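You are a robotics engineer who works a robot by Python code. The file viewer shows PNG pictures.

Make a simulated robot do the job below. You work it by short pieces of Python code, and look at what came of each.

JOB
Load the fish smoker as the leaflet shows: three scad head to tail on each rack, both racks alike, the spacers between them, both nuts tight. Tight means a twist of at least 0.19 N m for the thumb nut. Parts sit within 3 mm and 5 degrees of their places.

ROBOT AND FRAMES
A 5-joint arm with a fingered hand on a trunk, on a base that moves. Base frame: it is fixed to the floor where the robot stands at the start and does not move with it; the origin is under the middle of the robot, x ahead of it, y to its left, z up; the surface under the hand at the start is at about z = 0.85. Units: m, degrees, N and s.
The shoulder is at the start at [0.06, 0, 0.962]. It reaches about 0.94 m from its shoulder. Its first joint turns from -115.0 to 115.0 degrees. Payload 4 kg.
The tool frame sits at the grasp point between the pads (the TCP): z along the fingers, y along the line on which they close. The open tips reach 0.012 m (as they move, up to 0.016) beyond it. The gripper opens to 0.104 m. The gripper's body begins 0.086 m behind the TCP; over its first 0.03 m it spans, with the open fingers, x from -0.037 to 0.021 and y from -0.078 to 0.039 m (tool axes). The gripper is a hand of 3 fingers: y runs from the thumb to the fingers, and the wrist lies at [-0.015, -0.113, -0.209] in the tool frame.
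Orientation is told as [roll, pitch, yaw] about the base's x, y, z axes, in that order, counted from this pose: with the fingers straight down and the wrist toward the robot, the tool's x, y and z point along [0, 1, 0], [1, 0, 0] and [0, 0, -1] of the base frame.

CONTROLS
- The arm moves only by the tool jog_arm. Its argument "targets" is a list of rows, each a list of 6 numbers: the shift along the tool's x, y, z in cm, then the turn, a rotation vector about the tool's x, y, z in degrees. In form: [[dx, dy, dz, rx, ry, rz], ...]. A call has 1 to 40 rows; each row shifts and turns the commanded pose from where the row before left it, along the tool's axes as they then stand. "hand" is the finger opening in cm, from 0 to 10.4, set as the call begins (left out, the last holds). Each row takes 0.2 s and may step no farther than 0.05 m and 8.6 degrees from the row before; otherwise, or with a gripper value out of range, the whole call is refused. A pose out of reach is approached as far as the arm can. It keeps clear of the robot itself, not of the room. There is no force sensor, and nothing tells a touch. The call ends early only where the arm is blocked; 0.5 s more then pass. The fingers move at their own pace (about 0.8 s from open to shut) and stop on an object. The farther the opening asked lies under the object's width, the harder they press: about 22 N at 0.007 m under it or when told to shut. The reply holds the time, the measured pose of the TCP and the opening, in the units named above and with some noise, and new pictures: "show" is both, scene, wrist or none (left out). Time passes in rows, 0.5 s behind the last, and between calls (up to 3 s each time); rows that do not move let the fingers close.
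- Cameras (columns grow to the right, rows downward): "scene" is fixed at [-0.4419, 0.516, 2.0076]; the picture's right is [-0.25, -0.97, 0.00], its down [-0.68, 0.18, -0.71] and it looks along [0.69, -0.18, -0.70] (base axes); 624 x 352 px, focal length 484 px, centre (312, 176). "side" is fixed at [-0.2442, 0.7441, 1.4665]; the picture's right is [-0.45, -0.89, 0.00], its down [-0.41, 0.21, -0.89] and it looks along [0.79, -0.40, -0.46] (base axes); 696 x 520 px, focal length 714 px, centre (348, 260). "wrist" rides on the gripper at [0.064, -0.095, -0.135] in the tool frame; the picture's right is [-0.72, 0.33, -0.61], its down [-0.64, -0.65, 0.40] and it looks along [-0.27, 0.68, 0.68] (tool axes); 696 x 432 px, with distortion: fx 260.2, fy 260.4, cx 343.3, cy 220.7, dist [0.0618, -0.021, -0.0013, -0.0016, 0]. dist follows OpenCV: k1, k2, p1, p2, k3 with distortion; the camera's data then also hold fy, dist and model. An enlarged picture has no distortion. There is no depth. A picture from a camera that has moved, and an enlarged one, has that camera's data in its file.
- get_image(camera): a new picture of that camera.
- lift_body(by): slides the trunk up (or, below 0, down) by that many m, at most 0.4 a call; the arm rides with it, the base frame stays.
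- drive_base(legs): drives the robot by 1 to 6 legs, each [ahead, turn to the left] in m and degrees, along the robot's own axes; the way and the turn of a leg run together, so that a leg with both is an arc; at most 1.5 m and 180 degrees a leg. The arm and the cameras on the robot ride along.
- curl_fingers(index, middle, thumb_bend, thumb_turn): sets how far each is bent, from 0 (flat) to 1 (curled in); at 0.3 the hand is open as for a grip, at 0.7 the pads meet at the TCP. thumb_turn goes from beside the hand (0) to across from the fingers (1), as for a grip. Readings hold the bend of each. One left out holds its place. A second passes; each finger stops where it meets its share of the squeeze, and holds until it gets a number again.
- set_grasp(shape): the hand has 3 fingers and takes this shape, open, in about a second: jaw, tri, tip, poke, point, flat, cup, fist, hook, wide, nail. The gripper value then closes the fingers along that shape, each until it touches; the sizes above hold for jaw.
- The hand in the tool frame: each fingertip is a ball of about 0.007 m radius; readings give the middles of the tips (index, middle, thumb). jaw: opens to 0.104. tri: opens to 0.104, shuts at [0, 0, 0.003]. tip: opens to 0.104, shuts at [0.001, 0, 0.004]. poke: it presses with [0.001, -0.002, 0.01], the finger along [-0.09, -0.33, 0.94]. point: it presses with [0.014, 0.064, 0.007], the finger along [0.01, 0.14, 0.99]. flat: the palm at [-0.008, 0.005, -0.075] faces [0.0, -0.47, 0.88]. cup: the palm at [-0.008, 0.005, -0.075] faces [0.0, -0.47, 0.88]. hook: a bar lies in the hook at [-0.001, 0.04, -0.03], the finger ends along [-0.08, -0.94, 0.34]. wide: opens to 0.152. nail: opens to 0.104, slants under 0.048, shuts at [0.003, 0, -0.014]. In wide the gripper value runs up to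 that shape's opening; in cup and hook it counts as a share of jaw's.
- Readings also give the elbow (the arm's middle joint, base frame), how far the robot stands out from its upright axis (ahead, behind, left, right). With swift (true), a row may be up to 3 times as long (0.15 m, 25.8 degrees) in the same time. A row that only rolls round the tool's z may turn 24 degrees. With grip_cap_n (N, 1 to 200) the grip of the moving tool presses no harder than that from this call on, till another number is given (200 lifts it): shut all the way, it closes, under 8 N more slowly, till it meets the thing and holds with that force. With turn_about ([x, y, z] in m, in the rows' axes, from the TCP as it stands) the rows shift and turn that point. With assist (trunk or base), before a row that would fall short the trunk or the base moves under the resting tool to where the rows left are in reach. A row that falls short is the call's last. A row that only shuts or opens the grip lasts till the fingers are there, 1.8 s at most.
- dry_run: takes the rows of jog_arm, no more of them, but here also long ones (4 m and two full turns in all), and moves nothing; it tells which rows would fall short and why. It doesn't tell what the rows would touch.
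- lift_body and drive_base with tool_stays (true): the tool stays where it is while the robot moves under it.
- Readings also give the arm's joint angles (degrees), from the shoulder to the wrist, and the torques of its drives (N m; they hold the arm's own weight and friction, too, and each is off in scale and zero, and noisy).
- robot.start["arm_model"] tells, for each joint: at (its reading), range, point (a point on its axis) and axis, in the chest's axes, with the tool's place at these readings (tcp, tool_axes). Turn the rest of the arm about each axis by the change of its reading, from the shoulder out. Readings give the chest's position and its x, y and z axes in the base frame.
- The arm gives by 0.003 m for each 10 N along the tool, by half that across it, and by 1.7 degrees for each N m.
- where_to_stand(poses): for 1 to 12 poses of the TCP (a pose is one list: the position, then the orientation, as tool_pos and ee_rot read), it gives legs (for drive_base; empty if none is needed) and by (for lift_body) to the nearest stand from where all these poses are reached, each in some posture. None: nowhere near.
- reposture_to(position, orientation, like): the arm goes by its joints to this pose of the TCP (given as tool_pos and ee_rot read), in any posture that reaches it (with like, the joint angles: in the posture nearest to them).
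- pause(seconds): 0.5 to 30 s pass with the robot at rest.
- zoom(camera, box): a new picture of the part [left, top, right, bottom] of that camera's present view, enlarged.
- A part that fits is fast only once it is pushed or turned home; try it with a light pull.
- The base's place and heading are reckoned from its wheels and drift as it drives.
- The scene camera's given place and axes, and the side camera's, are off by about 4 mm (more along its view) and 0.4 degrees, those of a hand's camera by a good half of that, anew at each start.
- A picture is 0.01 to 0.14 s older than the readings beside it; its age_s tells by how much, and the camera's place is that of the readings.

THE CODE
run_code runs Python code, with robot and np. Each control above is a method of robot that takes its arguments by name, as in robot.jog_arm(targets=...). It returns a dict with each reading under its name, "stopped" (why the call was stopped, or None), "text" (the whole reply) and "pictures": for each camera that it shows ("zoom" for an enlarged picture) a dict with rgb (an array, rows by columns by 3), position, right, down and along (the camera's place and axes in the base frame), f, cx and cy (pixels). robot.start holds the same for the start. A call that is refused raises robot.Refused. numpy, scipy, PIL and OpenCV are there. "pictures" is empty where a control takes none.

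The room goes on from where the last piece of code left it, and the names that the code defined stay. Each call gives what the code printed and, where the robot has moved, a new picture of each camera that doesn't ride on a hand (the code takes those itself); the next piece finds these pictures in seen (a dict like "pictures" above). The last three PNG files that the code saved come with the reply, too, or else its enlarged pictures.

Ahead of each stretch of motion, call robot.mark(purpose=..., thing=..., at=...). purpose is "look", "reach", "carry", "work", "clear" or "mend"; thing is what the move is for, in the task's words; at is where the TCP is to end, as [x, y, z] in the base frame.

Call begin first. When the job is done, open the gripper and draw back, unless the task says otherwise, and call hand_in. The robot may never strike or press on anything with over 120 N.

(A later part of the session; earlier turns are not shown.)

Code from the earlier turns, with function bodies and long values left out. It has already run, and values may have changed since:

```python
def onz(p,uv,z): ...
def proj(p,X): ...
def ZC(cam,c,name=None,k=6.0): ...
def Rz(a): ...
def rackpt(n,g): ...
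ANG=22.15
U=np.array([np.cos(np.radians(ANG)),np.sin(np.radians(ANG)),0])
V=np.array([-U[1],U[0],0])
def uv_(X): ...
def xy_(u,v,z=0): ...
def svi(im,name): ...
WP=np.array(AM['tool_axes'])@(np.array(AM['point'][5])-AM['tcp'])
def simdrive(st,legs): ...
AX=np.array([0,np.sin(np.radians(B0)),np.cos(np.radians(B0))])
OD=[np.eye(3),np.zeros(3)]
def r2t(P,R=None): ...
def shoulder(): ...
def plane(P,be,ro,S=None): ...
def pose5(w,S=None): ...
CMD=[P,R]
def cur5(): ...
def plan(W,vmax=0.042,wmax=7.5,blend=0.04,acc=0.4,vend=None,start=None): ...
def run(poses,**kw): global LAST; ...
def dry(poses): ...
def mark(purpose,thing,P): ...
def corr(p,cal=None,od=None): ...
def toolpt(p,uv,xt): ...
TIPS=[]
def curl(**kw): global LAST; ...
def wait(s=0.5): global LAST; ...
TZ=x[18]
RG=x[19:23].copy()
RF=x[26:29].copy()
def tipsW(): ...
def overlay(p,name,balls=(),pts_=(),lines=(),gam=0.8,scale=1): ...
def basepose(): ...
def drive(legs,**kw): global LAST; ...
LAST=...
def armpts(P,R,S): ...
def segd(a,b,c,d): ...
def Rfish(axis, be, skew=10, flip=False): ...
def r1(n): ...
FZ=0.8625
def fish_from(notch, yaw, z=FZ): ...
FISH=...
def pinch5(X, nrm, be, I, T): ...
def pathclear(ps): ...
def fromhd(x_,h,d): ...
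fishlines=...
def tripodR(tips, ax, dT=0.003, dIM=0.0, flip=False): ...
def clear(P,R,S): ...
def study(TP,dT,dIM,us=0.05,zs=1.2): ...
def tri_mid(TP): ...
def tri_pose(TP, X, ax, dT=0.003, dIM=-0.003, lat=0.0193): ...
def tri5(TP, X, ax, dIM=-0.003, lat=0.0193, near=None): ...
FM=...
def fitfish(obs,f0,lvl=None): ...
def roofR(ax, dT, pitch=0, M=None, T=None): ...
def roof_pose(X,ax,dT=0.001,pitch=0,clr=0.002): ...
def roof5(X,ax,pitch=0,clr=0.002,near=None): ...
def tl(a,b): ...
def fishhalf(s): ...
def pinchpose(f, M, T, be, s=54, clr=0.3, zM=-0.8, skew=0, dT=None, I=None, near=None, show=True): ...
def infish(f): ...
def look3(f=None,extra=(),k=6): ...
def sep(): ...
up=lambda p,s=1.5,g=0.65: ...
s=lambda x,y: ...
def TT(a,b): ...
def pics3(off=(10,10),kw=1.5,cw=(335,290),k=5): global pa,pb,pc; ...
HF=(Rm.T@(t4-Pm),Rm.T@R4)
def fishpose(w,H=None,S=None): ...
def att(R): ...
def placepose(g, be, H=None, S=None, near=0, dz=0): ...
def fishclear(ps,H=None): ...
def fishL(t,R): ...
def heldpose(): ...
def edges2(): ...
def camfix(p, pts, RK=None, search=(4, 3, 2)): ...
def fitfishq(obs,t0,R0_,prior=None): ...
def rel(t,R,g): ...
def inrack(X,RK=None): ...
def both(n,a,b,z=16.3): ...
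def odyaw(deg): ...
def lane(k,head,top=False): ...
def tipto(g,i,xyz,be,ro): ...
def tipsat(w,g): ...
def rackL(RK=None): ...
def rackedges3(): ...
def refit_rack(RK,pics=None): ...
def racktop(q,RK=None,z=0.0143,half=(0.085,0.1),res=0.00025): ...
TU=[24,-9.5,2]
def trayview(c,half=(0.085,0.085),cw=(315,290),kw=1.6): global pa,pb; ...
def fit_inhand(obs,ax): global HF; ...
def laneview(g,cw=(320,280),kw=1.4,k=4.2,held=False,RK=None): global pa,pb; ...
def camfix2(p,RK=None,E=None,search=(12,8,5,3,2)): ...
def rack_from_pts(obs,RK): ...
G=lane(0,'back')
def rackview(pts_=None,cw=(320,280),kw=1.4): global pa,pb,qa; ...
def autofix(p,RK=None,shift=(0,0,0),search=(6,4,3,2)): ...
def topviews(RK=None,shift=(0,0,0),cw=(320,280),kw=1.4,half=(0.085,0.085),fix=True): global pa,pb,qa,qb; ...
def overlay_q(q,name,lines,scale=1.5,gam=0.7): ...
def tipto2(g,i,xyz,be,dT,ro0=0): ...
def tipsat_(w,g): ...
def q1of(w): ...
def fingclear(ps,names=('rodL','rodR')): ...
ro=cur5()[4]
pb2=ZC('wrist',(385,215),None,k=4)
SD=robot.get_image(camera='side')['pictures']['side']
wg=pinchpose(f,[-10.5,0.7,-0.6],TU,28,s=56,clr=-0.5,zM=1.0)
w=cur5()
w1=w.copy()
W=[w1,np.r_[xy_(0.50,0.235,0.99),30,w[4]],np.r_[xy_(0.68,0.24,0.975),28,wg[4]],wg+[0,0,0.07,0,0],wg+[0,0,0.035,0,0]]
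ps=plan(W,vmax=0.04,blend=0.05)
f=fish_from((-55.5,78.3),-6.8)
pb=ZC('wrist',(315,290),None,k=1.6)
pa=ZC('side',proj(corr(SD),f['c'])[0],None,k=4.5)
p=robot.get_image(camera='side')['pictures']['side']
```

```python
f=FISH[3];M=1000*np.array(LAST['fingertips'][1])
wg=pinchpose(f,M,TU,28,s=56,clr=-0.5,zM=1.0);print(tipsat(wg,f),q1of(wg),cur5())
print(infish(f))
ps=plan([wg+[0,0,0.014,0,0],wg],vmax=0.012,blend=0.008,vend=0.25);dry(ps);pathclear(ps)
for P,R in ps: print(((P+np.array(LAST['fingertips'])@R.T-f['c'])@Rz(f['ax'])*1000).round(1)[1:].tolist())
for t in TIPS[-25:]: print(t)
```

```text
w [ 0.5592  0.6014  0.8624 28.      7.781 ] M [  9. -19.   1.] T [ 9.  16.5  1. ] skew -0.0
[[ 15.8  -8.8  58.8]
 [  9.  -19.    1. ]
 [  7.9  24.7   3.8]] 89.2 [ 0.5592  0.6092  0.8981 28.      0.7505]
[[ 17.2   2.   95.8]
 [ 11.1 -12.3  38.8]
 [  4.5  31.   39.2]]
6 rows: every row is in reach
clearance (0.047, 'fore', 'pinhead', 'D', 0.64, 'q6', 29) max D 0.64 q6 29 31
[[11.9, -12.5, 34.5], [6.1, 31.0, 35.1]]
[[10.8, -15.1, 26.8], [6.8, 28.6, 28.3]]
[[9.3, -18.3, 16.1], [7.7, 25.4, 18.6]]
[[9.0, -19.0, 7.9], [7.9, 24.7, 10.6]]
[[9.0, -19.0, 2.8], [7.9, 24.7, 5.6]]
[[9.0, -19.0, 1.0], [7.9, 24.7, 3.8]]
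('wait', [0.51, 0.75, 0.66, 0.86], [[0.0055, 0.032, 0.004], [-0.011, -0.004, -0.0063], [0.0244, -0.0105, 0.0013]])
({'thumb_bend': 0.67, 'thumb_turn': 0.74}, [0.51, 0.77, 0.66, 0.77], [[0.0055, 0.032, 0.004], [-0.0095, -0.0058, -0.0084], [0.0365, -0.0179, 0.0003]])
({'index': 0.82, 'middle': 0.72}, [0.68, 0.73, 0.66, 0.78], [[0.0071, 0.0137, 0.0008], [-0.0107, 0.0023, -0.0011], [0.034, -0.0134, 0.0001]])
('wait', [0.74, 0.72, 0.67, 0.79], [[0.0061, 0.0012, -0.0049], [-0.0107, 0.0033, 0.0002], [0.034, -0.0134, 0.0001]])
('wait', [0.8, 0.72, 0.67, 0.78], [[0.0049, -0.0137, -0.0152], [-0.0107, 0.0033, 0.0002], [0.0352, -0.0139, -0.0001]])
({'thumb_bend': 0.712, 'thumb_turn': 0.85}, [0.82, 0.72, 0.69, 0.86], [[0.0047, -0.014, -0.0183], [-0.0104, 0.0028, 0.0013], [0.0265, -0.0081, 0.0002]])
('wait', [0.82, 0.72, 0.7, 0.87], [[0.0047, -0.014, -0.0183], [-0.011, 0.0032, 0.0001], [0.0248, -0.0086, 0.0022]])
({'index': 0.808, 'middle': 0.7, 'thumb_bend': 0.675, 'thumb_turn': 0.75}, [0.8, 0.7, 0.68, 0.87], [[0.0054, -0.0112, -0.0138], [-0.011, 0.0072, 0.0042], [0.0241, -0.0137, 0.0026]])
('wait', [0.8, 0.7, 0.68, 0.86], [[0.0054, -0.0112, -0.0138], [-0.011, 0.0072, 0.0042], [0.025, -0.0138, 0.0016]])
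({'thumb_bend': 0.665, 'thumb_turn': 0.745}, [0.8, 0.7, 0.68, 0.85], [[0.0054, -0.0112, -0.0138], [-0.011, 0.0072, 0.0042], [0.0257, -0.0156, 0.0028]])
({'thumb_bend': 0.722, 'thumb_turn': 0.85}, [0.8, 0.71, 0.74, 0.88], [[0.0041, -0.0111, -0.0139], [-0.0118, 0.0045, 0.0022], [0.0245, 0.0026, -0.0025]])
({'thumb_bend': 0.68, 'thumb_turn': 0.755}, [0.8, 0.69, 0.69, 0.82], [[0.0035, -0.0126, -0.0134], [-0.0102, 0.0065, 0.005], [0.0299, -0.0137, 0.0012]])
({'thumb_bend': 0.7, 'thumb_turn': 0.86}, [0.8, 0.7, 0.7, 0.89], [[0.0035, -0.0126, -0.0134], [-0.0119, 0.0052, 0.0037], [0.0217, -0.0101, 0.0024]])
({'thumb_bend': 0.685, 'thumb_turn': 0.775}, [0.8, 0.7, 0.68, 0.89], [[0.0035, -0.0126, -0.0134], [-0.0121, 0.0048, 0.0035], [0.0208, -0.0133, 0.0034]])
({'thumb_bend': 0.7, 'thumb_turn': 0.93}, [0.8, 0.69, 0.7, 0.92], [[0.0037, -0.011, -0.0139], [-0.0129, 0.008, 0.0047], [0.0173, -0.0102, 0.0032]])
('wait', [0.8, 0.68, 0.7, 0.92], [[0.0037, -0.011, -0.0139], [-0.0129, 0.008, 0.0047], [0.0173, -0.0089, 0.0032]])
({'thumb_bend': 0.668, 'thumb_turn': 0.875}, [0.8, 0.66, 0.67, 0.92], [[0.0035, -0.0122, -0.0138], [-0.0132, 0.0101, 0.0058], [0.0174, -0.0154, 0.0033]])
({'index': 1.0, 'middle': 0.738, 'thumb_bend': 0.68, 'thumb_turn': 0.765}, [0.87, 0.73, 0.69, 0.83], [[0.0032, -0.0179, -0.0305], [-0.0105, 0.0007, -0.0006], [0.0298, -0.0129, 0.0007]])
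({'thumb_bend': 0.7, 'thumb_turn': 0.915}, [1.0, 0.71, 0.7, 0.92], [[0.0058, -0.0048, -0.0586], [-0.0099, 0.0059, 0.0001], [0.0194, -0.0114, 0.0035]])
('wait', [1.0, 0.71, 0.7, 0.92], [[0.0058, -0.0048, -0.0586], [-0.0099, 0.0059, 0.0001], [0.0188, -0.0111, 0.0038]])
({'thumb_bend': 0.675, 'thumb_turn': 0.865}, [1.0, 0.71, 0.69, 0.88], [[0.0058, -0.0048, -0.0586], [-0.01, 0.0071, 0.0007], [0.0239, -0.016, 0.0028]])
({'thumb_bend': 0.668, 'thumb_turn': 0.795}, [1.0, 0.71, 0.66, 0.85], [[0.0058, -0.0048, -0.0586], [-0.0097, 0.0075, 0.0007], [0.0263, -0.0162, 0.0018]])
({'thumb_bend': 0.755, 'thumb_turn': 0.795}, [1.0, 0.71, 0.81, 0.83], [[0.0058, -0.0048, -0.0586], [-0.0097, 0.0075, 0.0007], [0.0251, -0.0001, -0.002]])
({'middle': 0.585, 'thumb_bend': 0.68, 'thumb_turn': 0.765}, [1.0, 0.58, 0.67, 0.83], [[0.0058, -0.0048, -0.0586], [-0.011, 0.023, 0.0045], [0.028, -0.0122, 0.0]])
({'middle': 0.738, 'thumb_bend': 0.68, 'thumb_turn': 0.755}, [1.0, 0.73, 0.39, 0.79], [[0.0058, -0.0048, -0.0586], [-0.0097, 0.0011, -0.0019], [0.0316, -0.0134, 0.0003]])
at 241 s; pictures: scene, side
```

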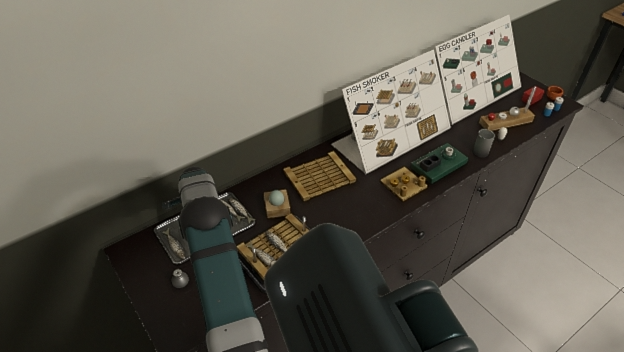

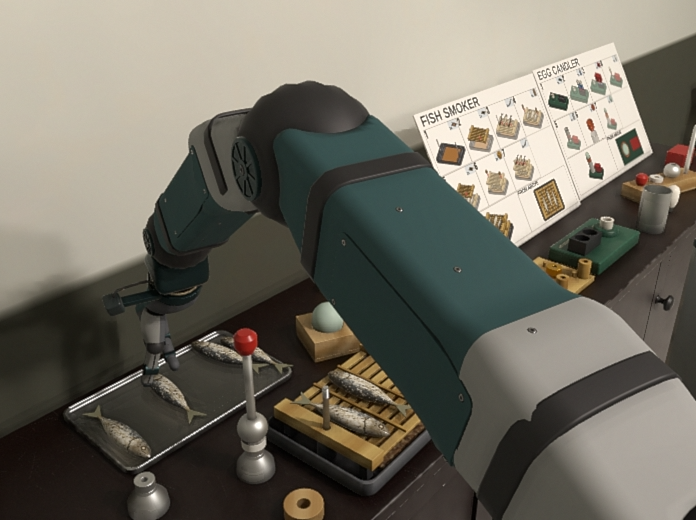

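```python
mark('reach','scad 3',wg)
run(ps,grip_cap_n=12);print(infish(f));sep()
look3(f)
```

```text
t 242.5 stopped None | true [0.5598 0.6018 0.8629] uv [0.7454 0.3463] rpy [ 3.5  9.4 -2.1] | err mm [0.7 0.4 0.5] deg [-0.2  0.2  0.2]
   w 0.0488 bend [1.0, 0.73, 0.35, 0.79] tips [[0.0058, -0.0048, -0.0586], [-0.0097, 0.0011, -0.0019], [0.0308, -0.0157, 0.0003]] q [89.1 70.1 59.1 23.   7.6] tq [ -0.04 -22.58  -6.    -0.5    0.04] trunk [-0.714, 0.276]
[[ 16.8  -8.4  59.2]
 [  9.8 -18.8   1.5]
 [  6.2  24.8   4.5]]
   sep 43.9 tips [[5.8, -4.8, -58.6], [-9.7, 1.1, -1.9], [30.8, -15.7, 0.3]] tq [ -0.04 -22.58  -6.    -0.5    0.04]
at 243 s; pictures: scene, side, a.png, b.png
```

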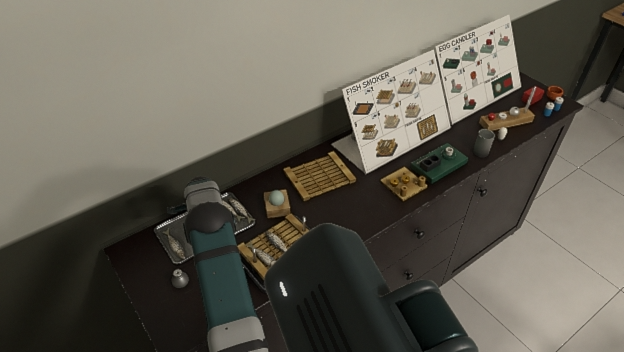

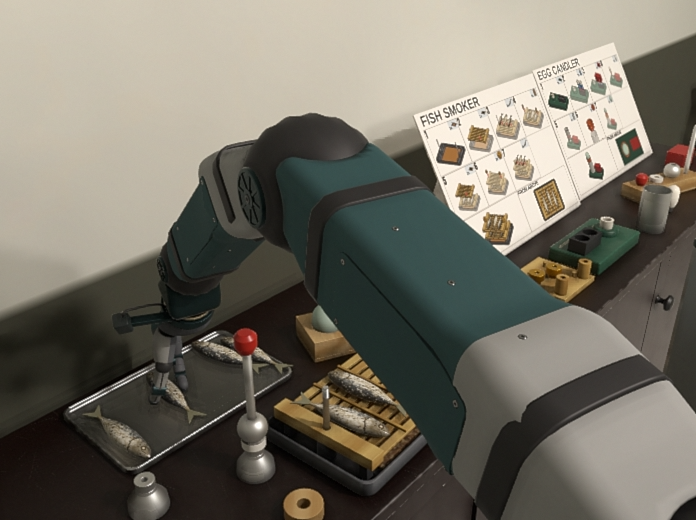

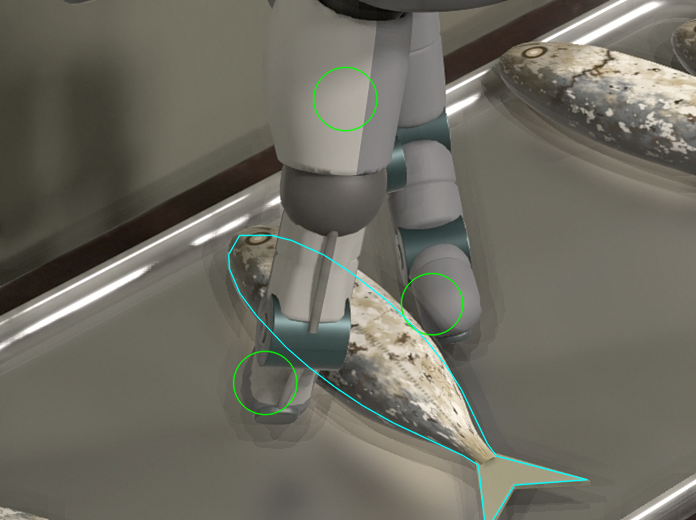

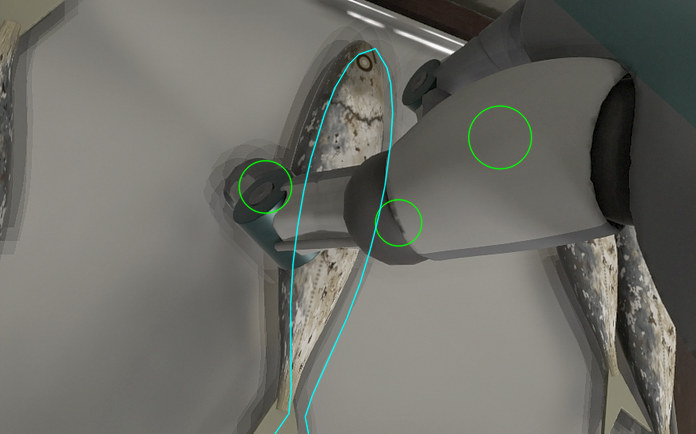

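```python
curl(thumb_bend=0.70,thumb_turn=0.915);sep();wait(0.5);sep();print(infish(f))
look3(f)
```

```text
bend [1.0, 0.72, 0.69, 0.92] w 0.0474 stopped None tips [[0.0058, -0.0048, -0.0586], [-0.0106, 0.0043, 0.0], [0.0186, -0.0111, 0.0031]]
   x,h,d [[5.8, 31.4, -49.7], [-10.6, 3.4, 2.6], [18.6, -10.7, -4.2]]
   sep 33.2 tips [[5.8, -4.8, -58.6], [-10.6, 4.3, 0.0], [18.6, -11.1, 3.1]] tq [  0.47 -19.18  -4.61  -0.2    0.05]
t 244.3 bend [1.0, 0.72, 0.7, 0.92] x,h,d [[5.8, 31.4, -49.7], [-11.7, 4.2, 2.7], [18.6, -10.7, -4.2]]
   sep 34.5 tips [[5.8, -4.8, -58.6], [-11.7, 5.0, -0.4], [18.6, -11.1, 3.1]] tq [  0.46 -19.1   -4.89  -0.26   0.12]
[[ 16.9  -8.8  61.8]
 [ 13.  -22.1   1.8]
 [  6.8  11.8   2.8]]
at 244 s; pictures: scene, side, a.png, b.png
```

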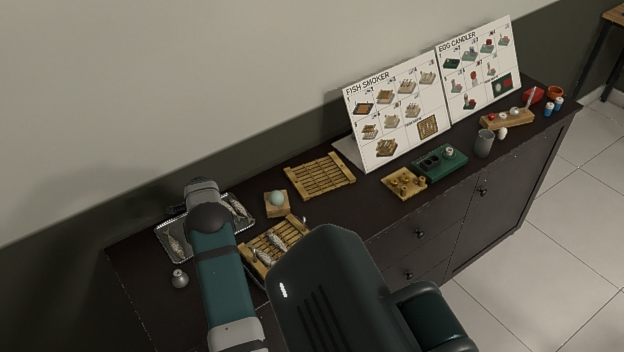

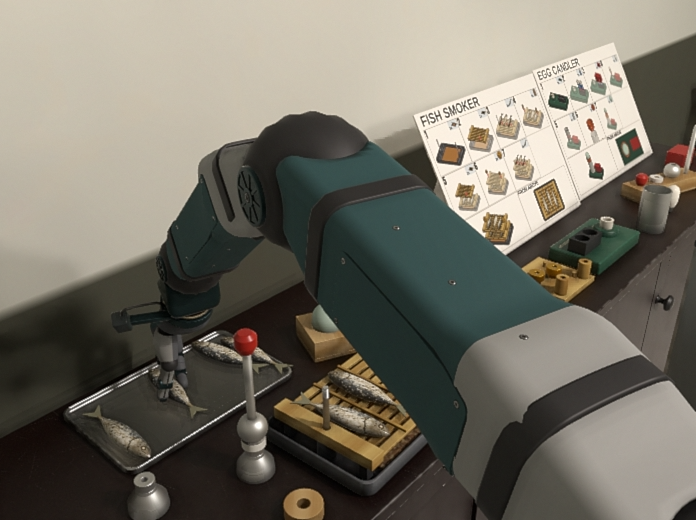

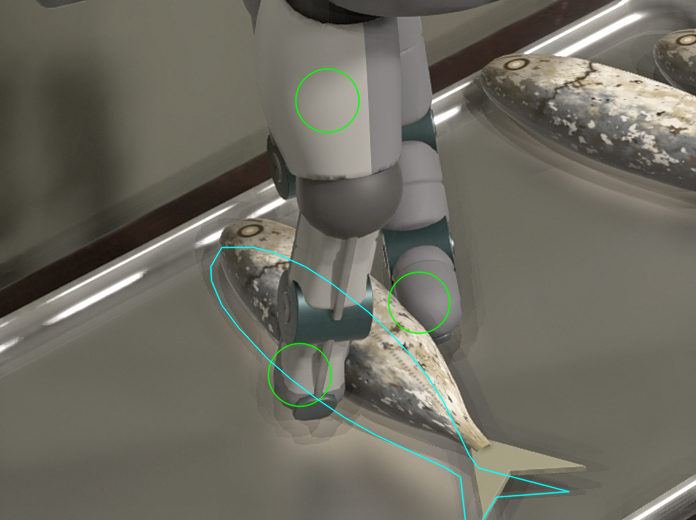

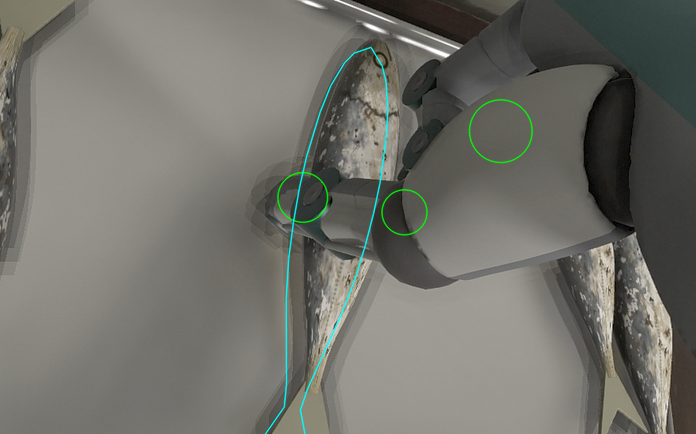

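```python
w=cur5();w1=w+[0,0,0.10,0,0]
mark('carry','scad 3',w1)
ps=plan([w1],vmax=0.022,acc=0.12);pathclear(ps)
run(ps);sep()
pics3()
```

```text
clearance (0.049, 'fore', 'pinhead', 'D', 0.64, 'q6', 29) max D 0.64 q6 29 36
t 247.0 stopped None | true [0.5595 0.6013 0.9624] uv [0.7449 0.346 ] rpy [ 3.6  9.4 -2.1] | err mm [ 0.3 -0.1 -0. ] deg [-0.1  0.2  0.1]
   w 0.0469 bend [1.0, 0.72, 0.7, 0.92] tips [[0.0058, -0.0048, -0.0586], [-0.0117, 0.005, -0.0004], [0.0188, -0.0093, 0.0024]] q [89.1 59.  63.3 29.8  7.5] tq [  0.13 -21.12  -6.78  -0.43   0.06] trunk [-0.714, 0.276]
   sep 33.8 tips [[5.8, -4.8, -58.6], [-11.7, 5.0, -0.4], [18.8, -9.3, 2.4]] tq [  0.13 -21.12  -6.78  -0.43   0.06]
at 247 s; pictures: scene, side, a.png, b.png
```

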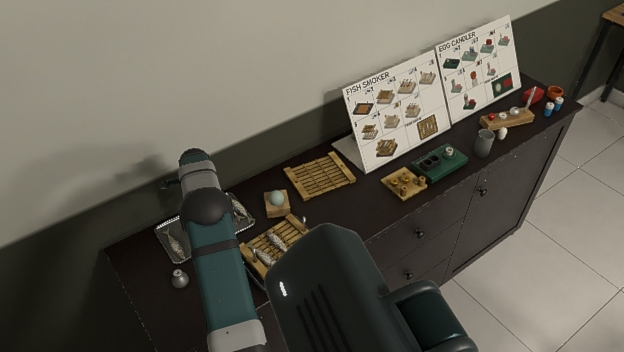

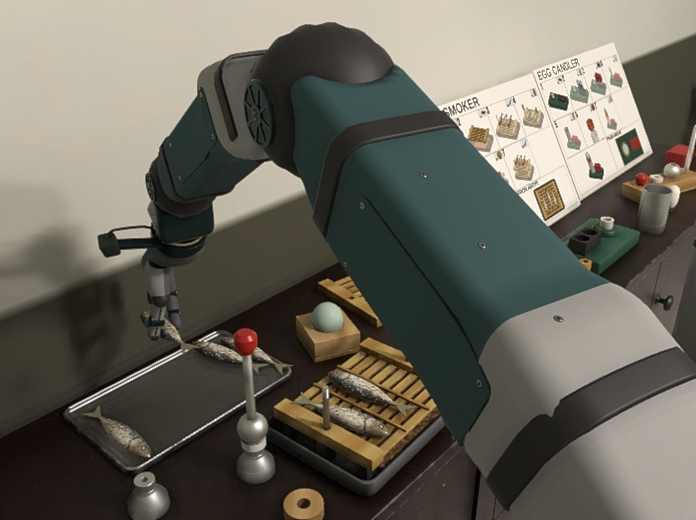

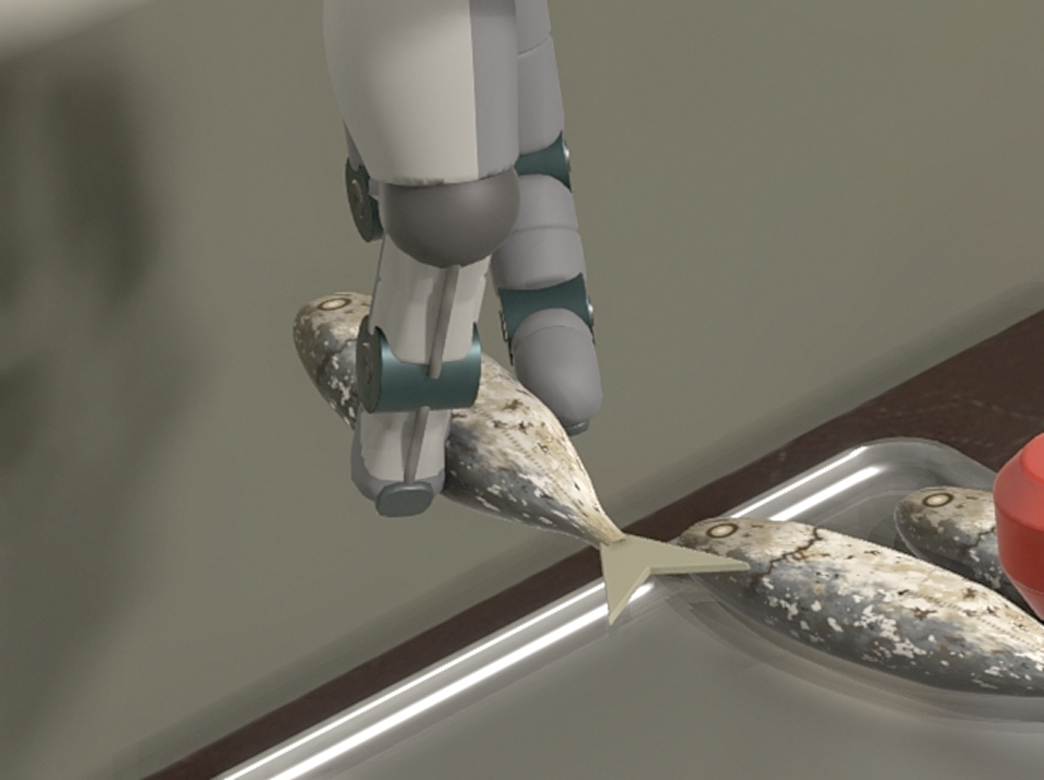

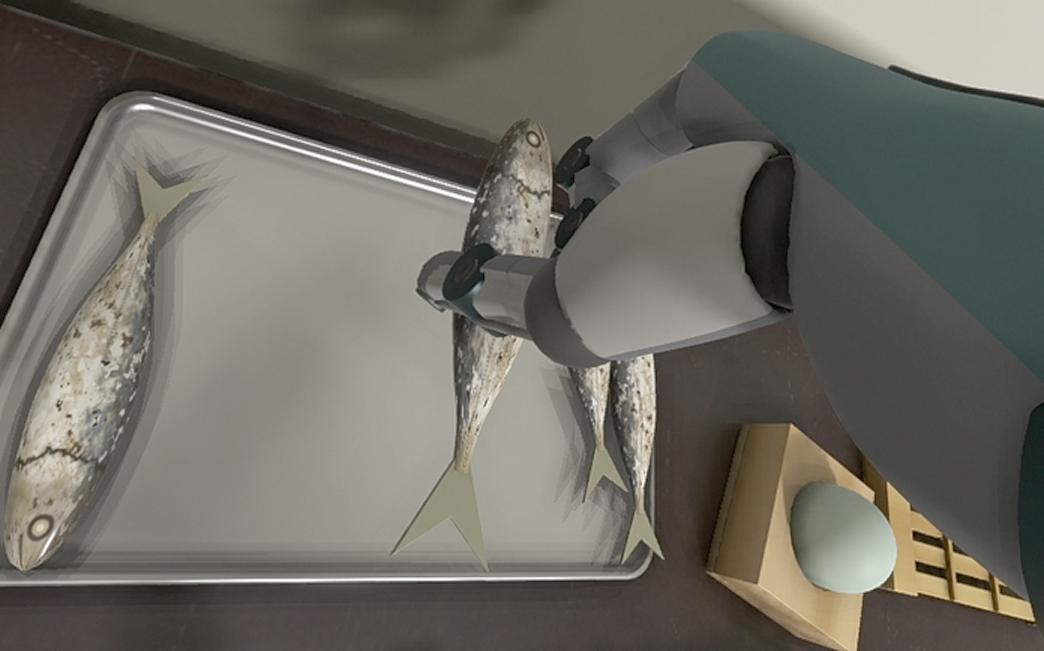

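```python
qa,qb=corr(pa),corr(pb)
obs=[('eye',qa,s(334,303)),('notch',qa,s(650,571)),('tl',qa,s(611,624)),('tr',qa,s(749,566)),('eye',qb,s(533,138)),('notch',qb,s(451,517)),('tl',qb,s(390,556)),('tr',qb,s(487,570))]
HF_old=HF
fit_inhand(obs,f['ax']);print(HF)
g=lane(-1,'front');print(uv_(g['c']),g['ax'])
S0=shoulder();print(uv_(S0),basepose())
def tipsat_S(w,g,S):
    P,R=pose5(w,S);return ((P+np.array(LAST['fingertips'])@R.T-g['c'])@Rz(g['ax'])*1000).round(1)
for sv_ in (0.05,0.12,0.18,0.25,0.32):
  for be in (-20,-30,-40):
    S=xy_(0.045,sv_,S0[2]);w=placepose(g,be,S=S,near=-155);t,R=fishpose(w,S=S);P,Rh=pose5(w,S)
    print(sv_,be,w.round(4),'att',att(Rz(g['ax']).T@R).round(1),'M,T',tipsat_S(w,g,S)[1:].tolist(),clear(P,Rh,S),'plane',round(plane(w[:3],be,w[4],S)-ANG,1))
```

```text
res [-2.3  0.6 -0.4  2.3 -1.5  0.9 -3.5  1.1  3.4  3.   2.4  2.6  4.5 -0.2  2.8  1. ]
fish uv [0.7402 0.3484 0.9574] att [-8.2  2.4  0. ] tips [[7.6, -1.0, 64.2], [6.2, -14.3, 4.1], [1.0, 19.0, 5.3]]
(array([-0.    , -0.0044,  0.0057]), array([[ 0.2827,  0.9564,  0.0729],
       [ 0.9541, -0.2726, -0.1239],
       [-0.0986,  0.1046, -0.9896]]))
[0.5134 0.1612 0.8945] 204.7883795941264
[0.0626 0.5484 1.2014] [-0.1453  0.4716 93.2499]
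0.05 -20 [   0.4084    0.3429    0.8996  -20.     -146.0594] att [ 1.9 10.3 10.5] M,T [[7.0, -14.9, 1.5], [2.0, 17.6, 9.6]] (0.015, 'thumb', 'rodR', 'D', 0.541, 'q6', 64) plane 17.7
0.05 -30 [   0.4091    0.3435    0.8991  -30.     -143.7354] att [ 0.2  0.8 13.9] M,T [[6.3, -14.9, 0.5], [1.0, 17.2, 9.8]] (0.02, 'thumb', 'rodR', 'D', 0.584, 'q6', 79) plane 17.8
0.05 -40 [   0.4097    0.3441    0.8985  -40.     -140.3585] att [-2.7 -8.2 18.6] M,T [[5.6, -14.9, -0.8], [0.2, 16.7, 10.1]] (0.027, 'thumb', 'rodR', 'D', 0.625, 'q6', 94) plane 17.9
0.12 -20 [   0.4085    0.3427    0.8997  -20.     -155.348 ] att [1.2 9.8 7.3] M,T [[7.0, -14.8, 2.3], [2.0, 18.1, 8.6]] (0.012, 'thumb', 'rodR', 'D', 0.525, 'q6', 62) plane 8.9
0.12 -30 [   0.4093    0.3432    0.8993  -30.     -153.7069] att [-0.  -0.1  9. ] M,T [[6.2, -14.8, 1.8], [0.9, 18.0, 8.2]] (0.016, 'thumb', 'rodR', 'D', 0.567, 'q6', 77) plane 9.0
0.12 -40 [   0.4101    0.3436    0.8987  -40.     -151.4164] att [-2.  -9.9 11.6] M,T [[5.6, -14.8, 1.0], [0.1, 17.8, 7.8]] (0.022, 'thumb', 'rodR', 'D', 0.608, 'q6', 91) plane 9.1
0.18 -20 [   0.4086    0.3425    0.8998  -20.     -163.7869] att [0.7 9.7 4.4] M,T [[7.0, -14.6, 3.1], [1.9, 18.5, 7.7]] (0.008, 'thumb', 'rodR', 'D', 0.52, 'q6', 61) plane 0.9
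0.18 -30 [   0.4095    0.3428    0.8995  -30.     -162.8859] att [-0.  -0.3  4.4] M,T [[6.2, -14.6, 3.0], [0.9, 18.6, 6.7]] (0.011, 'thumb', 'rodR', 'D', 0.562, 'q6', 76) plane 1.0
0.18 -40 [   0.4103    0.3432    0.899   -40.     -161.834 ] att [ -0.9 -10.3   4.8] M,T [[5.5, -14.6, 2.7], [0.1, 18.6, 5.7]] (0.017, 'thumb', 'rodR', 'D', 0.602, 'q6', 90) plane 1.0
0.25 -20 [   0.4087    0.3422    0.8999  -20.     -173.7027] att [ 0.2 10.1  0.9] M,T [[7.0, -14.4, 3.9], [2.0, 18.9, 6.6]] (0.005, 'thumb', 'rodR', 'D', 0.524, 'q6', 62) plane -8.4
0.25 -30 [   0.4097    0.3424    0.8997  -30.     -173.7095] att [-0.   0.3 -1. ] M,T [[6.3, -14.3, 4.3], [1.0, 19.1, 5.0]] (0.006, 'thumb', 'rodR', 'D', 0.566, 'q6', 77) plane -8.4
0.25 -40 [   0.4105    0.3426    0.8993  -40.     -174.1858] att [ 0.5 -9.4 -3.2] M,T [[5.6, -14.1, 4.7], [0.2, 19.2, 3.2]] (0.011, 'thumb', 'rodR', 'D', 0.606, 'q6', 91) plane -8.4
0.32 -20 [   0.4088    0.3419    0.9001  -20.     -183.1494] att [-0.4 11.  -2.2] M,T [[7.0, -14.2, 4.7], [2.1, 19.2, 5.6]] (0.001, 'thumb', 'rodR', 'D', 0.539, 'q6', 64) plane -17.3
0.32 -30 [   0.4097    0.3419    0.8999  -30.     -183.9411] att [-0.2  1.7 -5.9] M,T [[6.4, -13.8, 5.6], [1.1, 19.5, 3.5]] (0.001, 'thumb', 'rodR', 'D', 0.581, 'q6', 79) plane -17.3
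0.32 -40 [   0.4106    0.3419    0.8996  -40.     -185.6763] att [  1.3  -7.3 -10.4] M,T [[5.7, -13.4, 6.4], [0.3, 19.5, 1.0]] (0.006, 'thumb', 'rodR', 'D', 0.621, 'q6', 94) plane -17.5
at 247 s; pictures: none, as the robot has not moved
```

```python
b=basepose();legs=[[-0.12,round(float(90+ANG-b[2]),2)],[-0.345,0]]
e=simdrive(b,legs);print(legs,uv_(e[:2]),e[2]-ANG)
P0,R0_=r2t(*CMD);S0=shoulder();res=[]
for k in np.linspace(0,1,41):
    l=[[legs[0][0]*min(1,2*k),legs[0][1]*min(1,2*k)],[legs[1][0]*max(0,2*k-1),0]]
    e=simdrive(b,l);Q=Rz(e[2]-b[2]);T=lambda X:np.r_[e[:2],0]+Q@(X-np.r_[b[:2],0])
    P,R,S=T(P0),Q@R0_,T(S0);res.append((clear(P,R,S),P,R))
print(min(r[0] for r in res));fishclear([(r[1],r[2]) for r in res]);print(uv_(res[-1][1]),uv_(S))
```

```text
[[-0.12, 18.9], [-0.345, 0]] [0.0237 0.0287] 89.99988596903799
(0.095, 'thumb', 'egg', 'D', 0.63, 'q6', 36)
fish clearance (np.float64(0.03006011316799969), 'egg', np.float64(0.9454)) lowest 0.9454
[0.7343 0.1184 0.9624] [0.0235 0.0887 1.2014]
at 247 s; pictures: none, as the robot has not moved
```

```python
mark('carry','scad 3',res[-1][1])
drive(legs);sep();pics3()
```

```text
stopped None
base uv [0.0146 0.0261] 88.75488859769214
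t 250.4 stopped None | true [0.6348 0.3684 0.9621] uv [0.7268 0.1019] rpy [ 3.6  9.3 15.8] | err mm [ 0.2 -0.2  0.2] deg [ 0. -0.  0.]
   w 0.0469 bend [1.0, 0.72, 0.7, 0.92] tips [[0.0058, -0.0048, -0.0586], [-0.0117, 0.005, -0.0004], [0.0188, -0.0093, 0.0024]] q [89.  59.  63.2 29.9  7.6] tq [  0.82 -21.82  -6.61  -0.48   0.06] trunk [-0.714, 0.276]
   sep 33.8 tips [[5.8, -4.8, -58.6], [-11.7, 5.0, -0.4], [18.8, -9.3, 2.4]] tq [  0.82 -21.82  -6.61  -0.48   0.06]
at 250 s; pictures: scene, side, a.png, b.png
```

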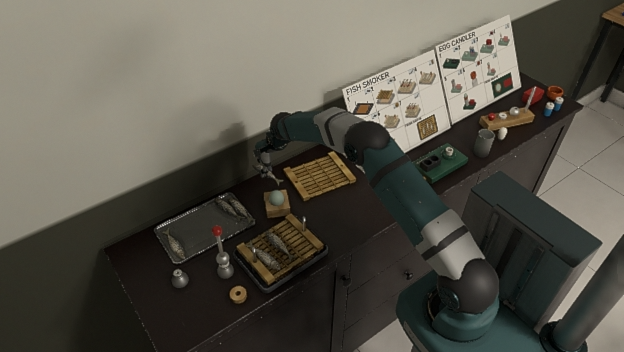

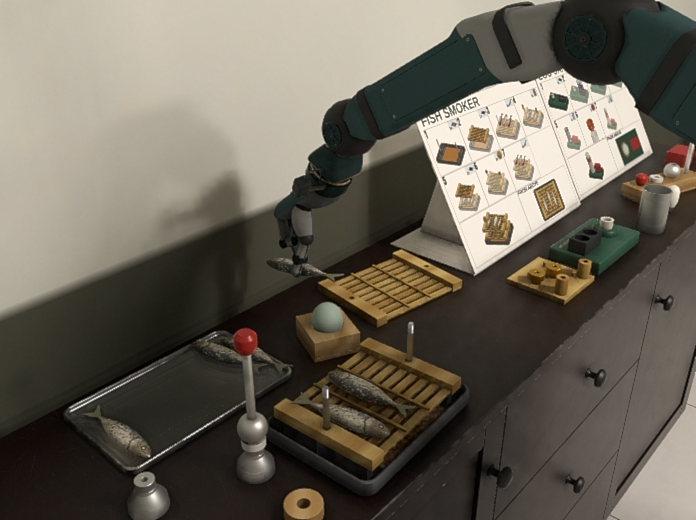

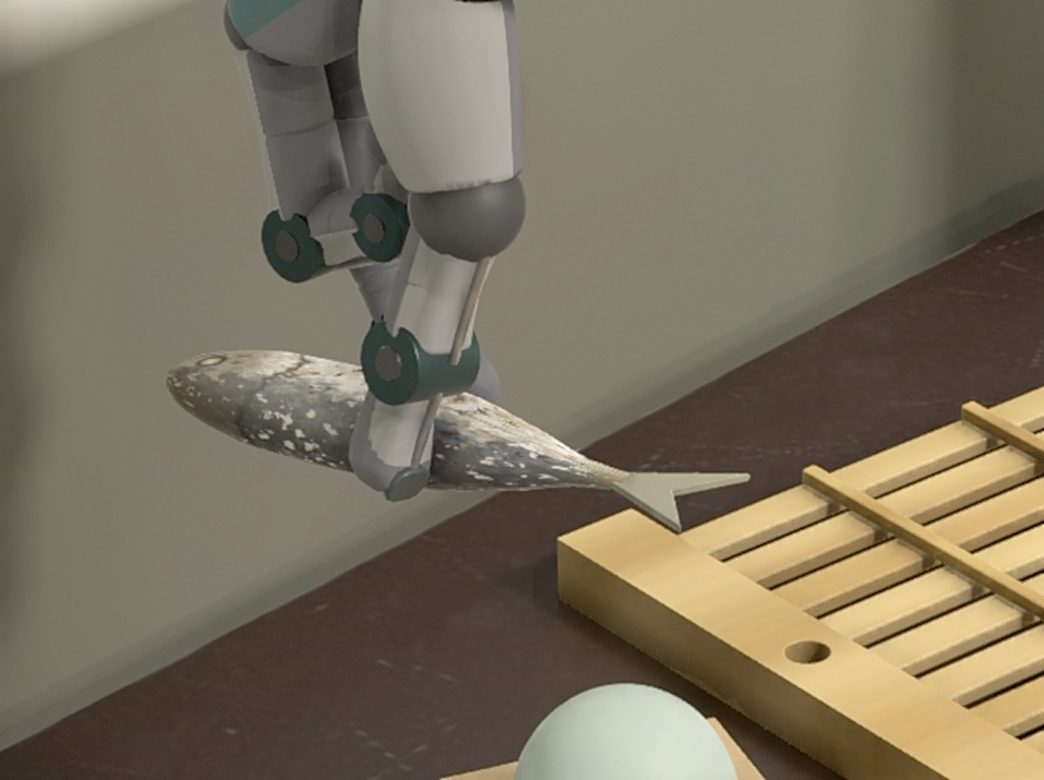

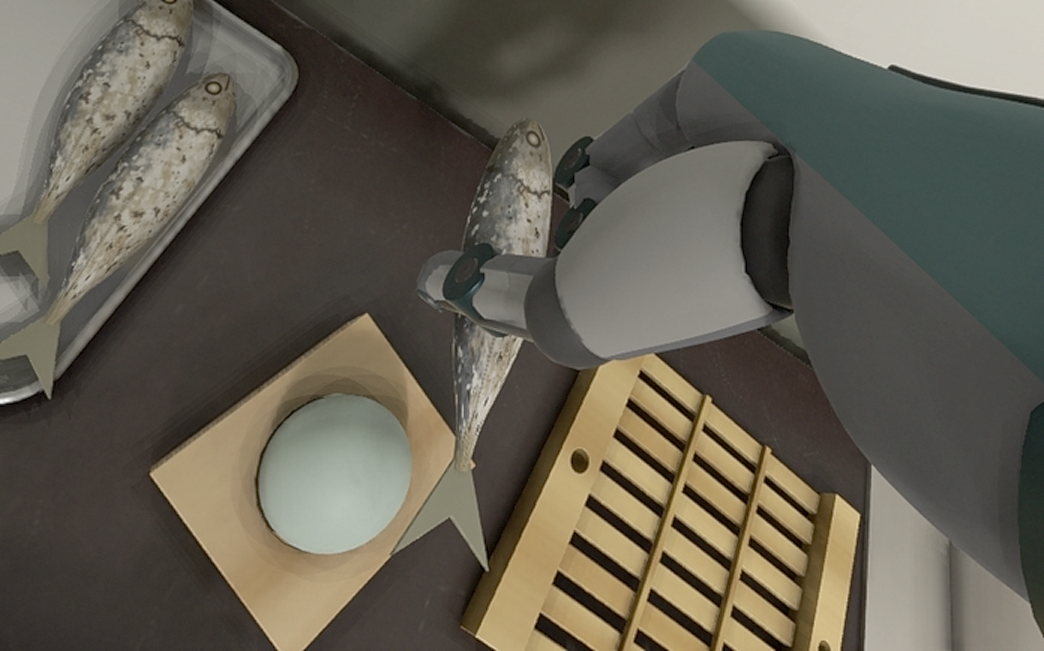

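```python
qa,qb=corr(pa),corr(pb)
t,R=heldpose()
for n,uv in (('eye',s(210,360)),('notch',s(673,493)),('tl',s(680,529)),('tr',s(749,477))):
    X=t+R@FM[n];print(n,(proj(qa,X)[0]-uv).round(1),(uv_(onz(qa,uv,X[2])-X)*1000).round(1))
print(RF,RG)
tF=np.array([RF[0],RF[1],TZ]);RFm=Rz(RF[2])
hl=tF+RFm@rackpt('Lh',RG);print('hole side',(uv_(onz(qa,s(808,652),hl[2])-hl)*1000).round(1),'wrist',(uv_(onz(qb,s(580,461),hl[2])-hl)*1000).round(1))
hr=tF+RFm@rackpt('Rh',RG);print('hole R wrist',(uv_(onz(qb,s(824,648),hr[2])-hr)*1000).round(1))
ZC('side',(500,175),'a.png',k=3.6);ZC('side',(520,215),'b.png',k=6);ZC('side',(500,135),'c.png',k=6)
print(OD)
```

```text
eye [31.4 -8.1] [ 3.4 10.   0. ]
notch [30.3 -5.2] [4.7 8.1 0. ]
tl [29.3 -4.7] [4.6 7.6 0. ]
tr [27.9 -5.5] [4.  7.9 0. ]
[ 0.6773  0.1945 12.8189] [0.0757 0.0215 0.0155 0.0869]
hole side [-0.1 -0.3  0. ] wrist [-2.9 -7.5  0. ]
hole R wrist [-2.3 -6.3  0. ]
[array([[ 0.9988, -0.0487,  0.    ],
       [ 0.0487,  0.9988,  0.    ],
       [ 0.    ,  0.    ,  1.    ]]), array([-0.0023, -0.0008,  0.    ])]
at 250 s; pictures: a.png, b.png, c.png
```

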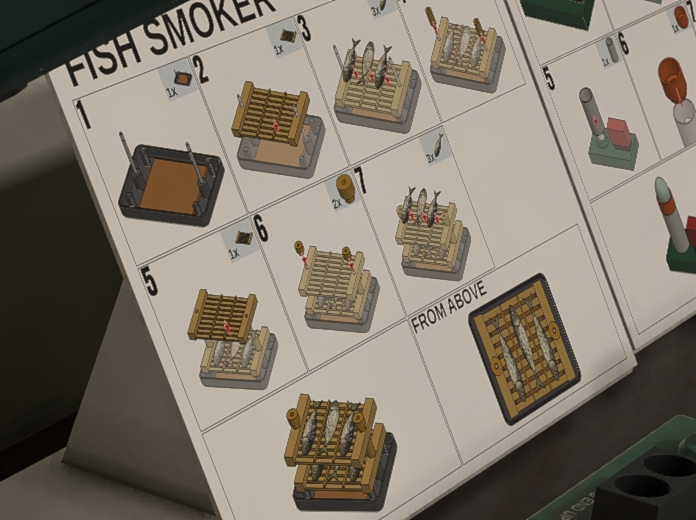

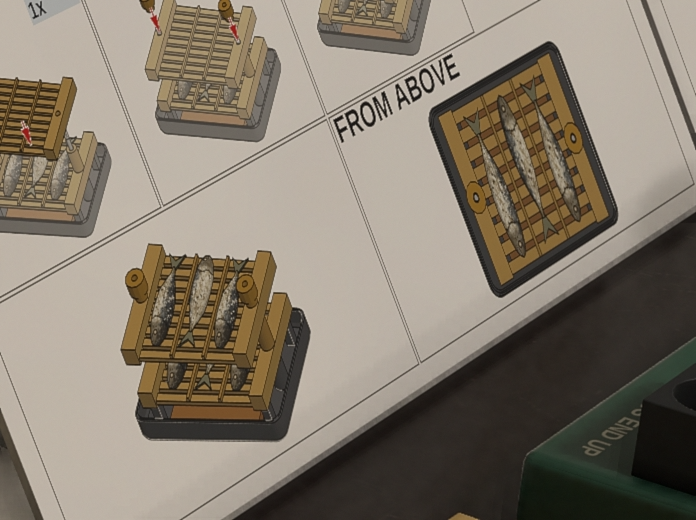

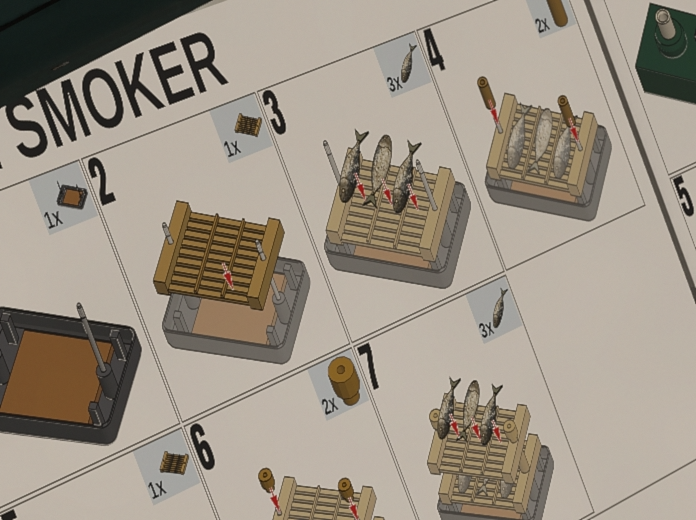

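```python
odyaw(0.58);OD[1]=OD[1]+0.0034*U+0.0005*V
t,R=heldpose();qb=corr(pb)
for n,uv in (('eye',s(210,360)),('notch',s(673,493)),('tl',s(680,529)),('tr',s(749,477))):
    X=t+R@FM[n];print(n,(uv_(onz(qa,uv,X[2])-X)*1000).round(1))
print('wrist',(uv_(onz(qb,s(580,461),hl[2])-hl)*1000).round(1),(uv_(onz(qb,s(824,648),hr[2])-hr)*1000).round(1))
g=lane(-1,'front');F=Rz(g['ax'])
g2=dict(c=g['c']+F@[0,-0.0045,0],ax=g['ax']+4.5)
for be in (-28,-30,-32):
    w=placepose(g2,be,near=-155,dz=0.003);t,R=fishpose(w);print(w,tipsat(w,g)[1:].tolist());rel(t,R,g);pathclear([pose5(w)]);fingclear([pose5(w)])
wp=placepose(g2,-30,near=-155,dz=0.003);w0=cur5();print(w0)
wa=wp+[0,0,0.016,0,0]
mid=np.r_[0.5*(w0[:2]+wp[:2]),0.998,5,-75];w2=np.r_[wp[:2],0.985,wp[3:]]
ps=plan([mid,w2,wa],vmax=0.035,wmax=7.5,blend=0.05,vend=0.15);dry(ps);pathclear(ps);fishclear(ps);fingclear(ps)
print([round(clear(P,R,shoulder())[0],3) for P,R in ps])
```

```text
eye [0.9 1.8 0. ]
notch [2. 1. 0.]
tl [2.  0.6 0. ]
tr [1.2 0.9 0. ]
wrist [0.7 0.1 0. ] [3. 1. 0.]
[   0.4073    0.3467    0.9024  -28.     -154.9013] [[7.5, -18.7, 5.0], [-0.3, 13.6, 11.1]]
centre (along, left, up) mm [ 0.  -4.5  3.2] yaw, nose-down, left-up [4.8 1.8 8.2]
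clearance (0.02, 'thumb', 'rodR', 'D', 0.588, 'q6', 78) max D 0.588 q6 78 78
finger clearance [(0.0104, 'Ttip'), (0.018, 'Tprox'), (0.0251, 'Tmcp')]
[   0.4074    0.3468    0.9023  -30.     -154.5484] [[7.4, -18.8, 4.9], [-0.5, 13.5, 11.0]]
centre (along, left, up) mm [-0.  -4.5  3. ] yaw, nose-down, left-up [ 4.5 -0.1  8.5]
clearance (0.021, 'thumb', 'rodR', 'D', 0.597, 'q6', 81) max D 0.597 q6 81 81
finger clearance [(0.0105, 'Ttip'), (0.0185, 'Tprox'), (0.0263, 'Tmcp')]
[   0.4076    0.3469    0.9022  -32.     -154.1721] [[7.2, -18.8, 4.8], [-0.7, 13.5, 11.0]]
centre (along, left, up) mm [ 0.  -4.5  2.7] yaw, nose-down, left-up [ 4.2 -2.1  8.9]
clearance (0.022, 'thumb', 'rodR', 'D', 0.605, 'q6', 85) max D 0.605 q6 85 85
finger clearance [(0.0105, 'Ttip'), (0.019, 'Tprox'), (0.0276, 'Tmcp')]
[ 0.6341  0.3767  0.9619 27.8331  7.5597]
30 rows: every row is in reach
clearance (0.028, 'thumb', 'rodR', 'D', 0.595, 'q6', 83) max D 0.63 q6 36 87
fish clearance (np.float64(0.024388328071769227), 'rodR', np.float64(0.9076)) lowest 0.9033
finger clearance [(0.0105, 'Ttip'), (0.0185, 'Tprox'), (0.0332, 'Tmcp')]
[0.093, 0.093, 0.094, 0.096, 0.099, 0.102, 0.106, 0.111, 0.116, 0.121, 0.126, 0.122, 0.119, 0.115, 0.111, 0.108, 0.104, 0.101, 0.098, 0.096, 0.093, 0.091, 0.088, 0.086, 0.081, 0.065, 0.048, 0.037, 0.03, 0.028]
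at 250 s; pictures: scene, side
```

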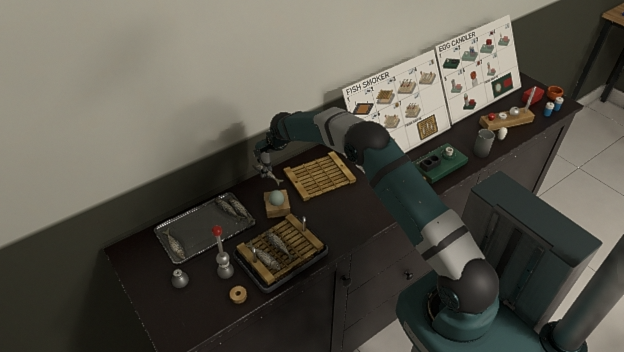

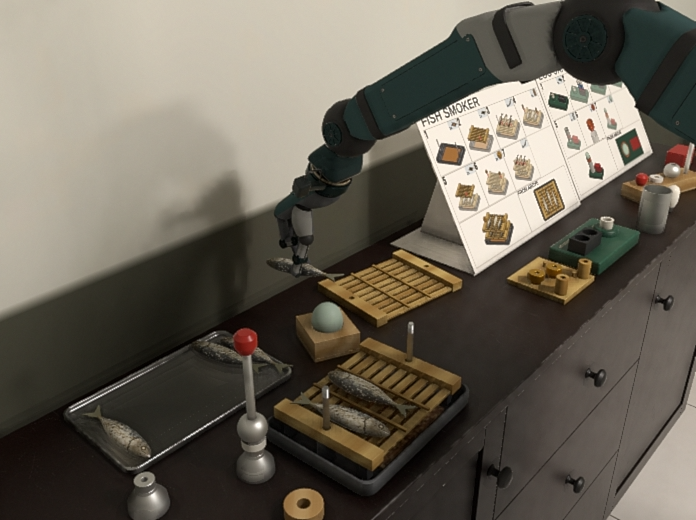

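```python
mark('carry','scad 3',wp)
run(ps);sep();print(tipsat(cur5(),g))
laneview(g,held=True,k=4.5)
```

```text
t 256.8 stopped None | true [0.4086 0.3484 0.919 ] uv [0.5098 0.1686] rpy [  12.8    9.2 -165.4] | err mm [1.1 1.5 0.7] deg [-0.2 -0.   0. ]
   w 0.0468 bend [1.0, 0.72, 0.7, 0.92] tips [[0.0058, -0.0048, -0.0586], [-0.0117, 0.005, -0.0004], [0.0186, -0.0085, 0.0029]] q [  76.5   57.8   75.3   77.  -154.4] tq [ -0.22 -19.99  -4.17   0.62   0.01] trunk [-0.714, 0.276]
   sep 33.3 tips [[5.8, -4.8, -58.6], [-11.7, 5.0, -0.4], [18.6, -8.5, 2.9]] tq [ -0.22 -19.99  -4.17   0.62   0.01]
[[  8.2 -14.4  82.3]
 [  7.4 -18.8  20.9]
 [  0.2  13.3  26.4]]
at 257 s; pictures: scene, side, a.png, b.png
```

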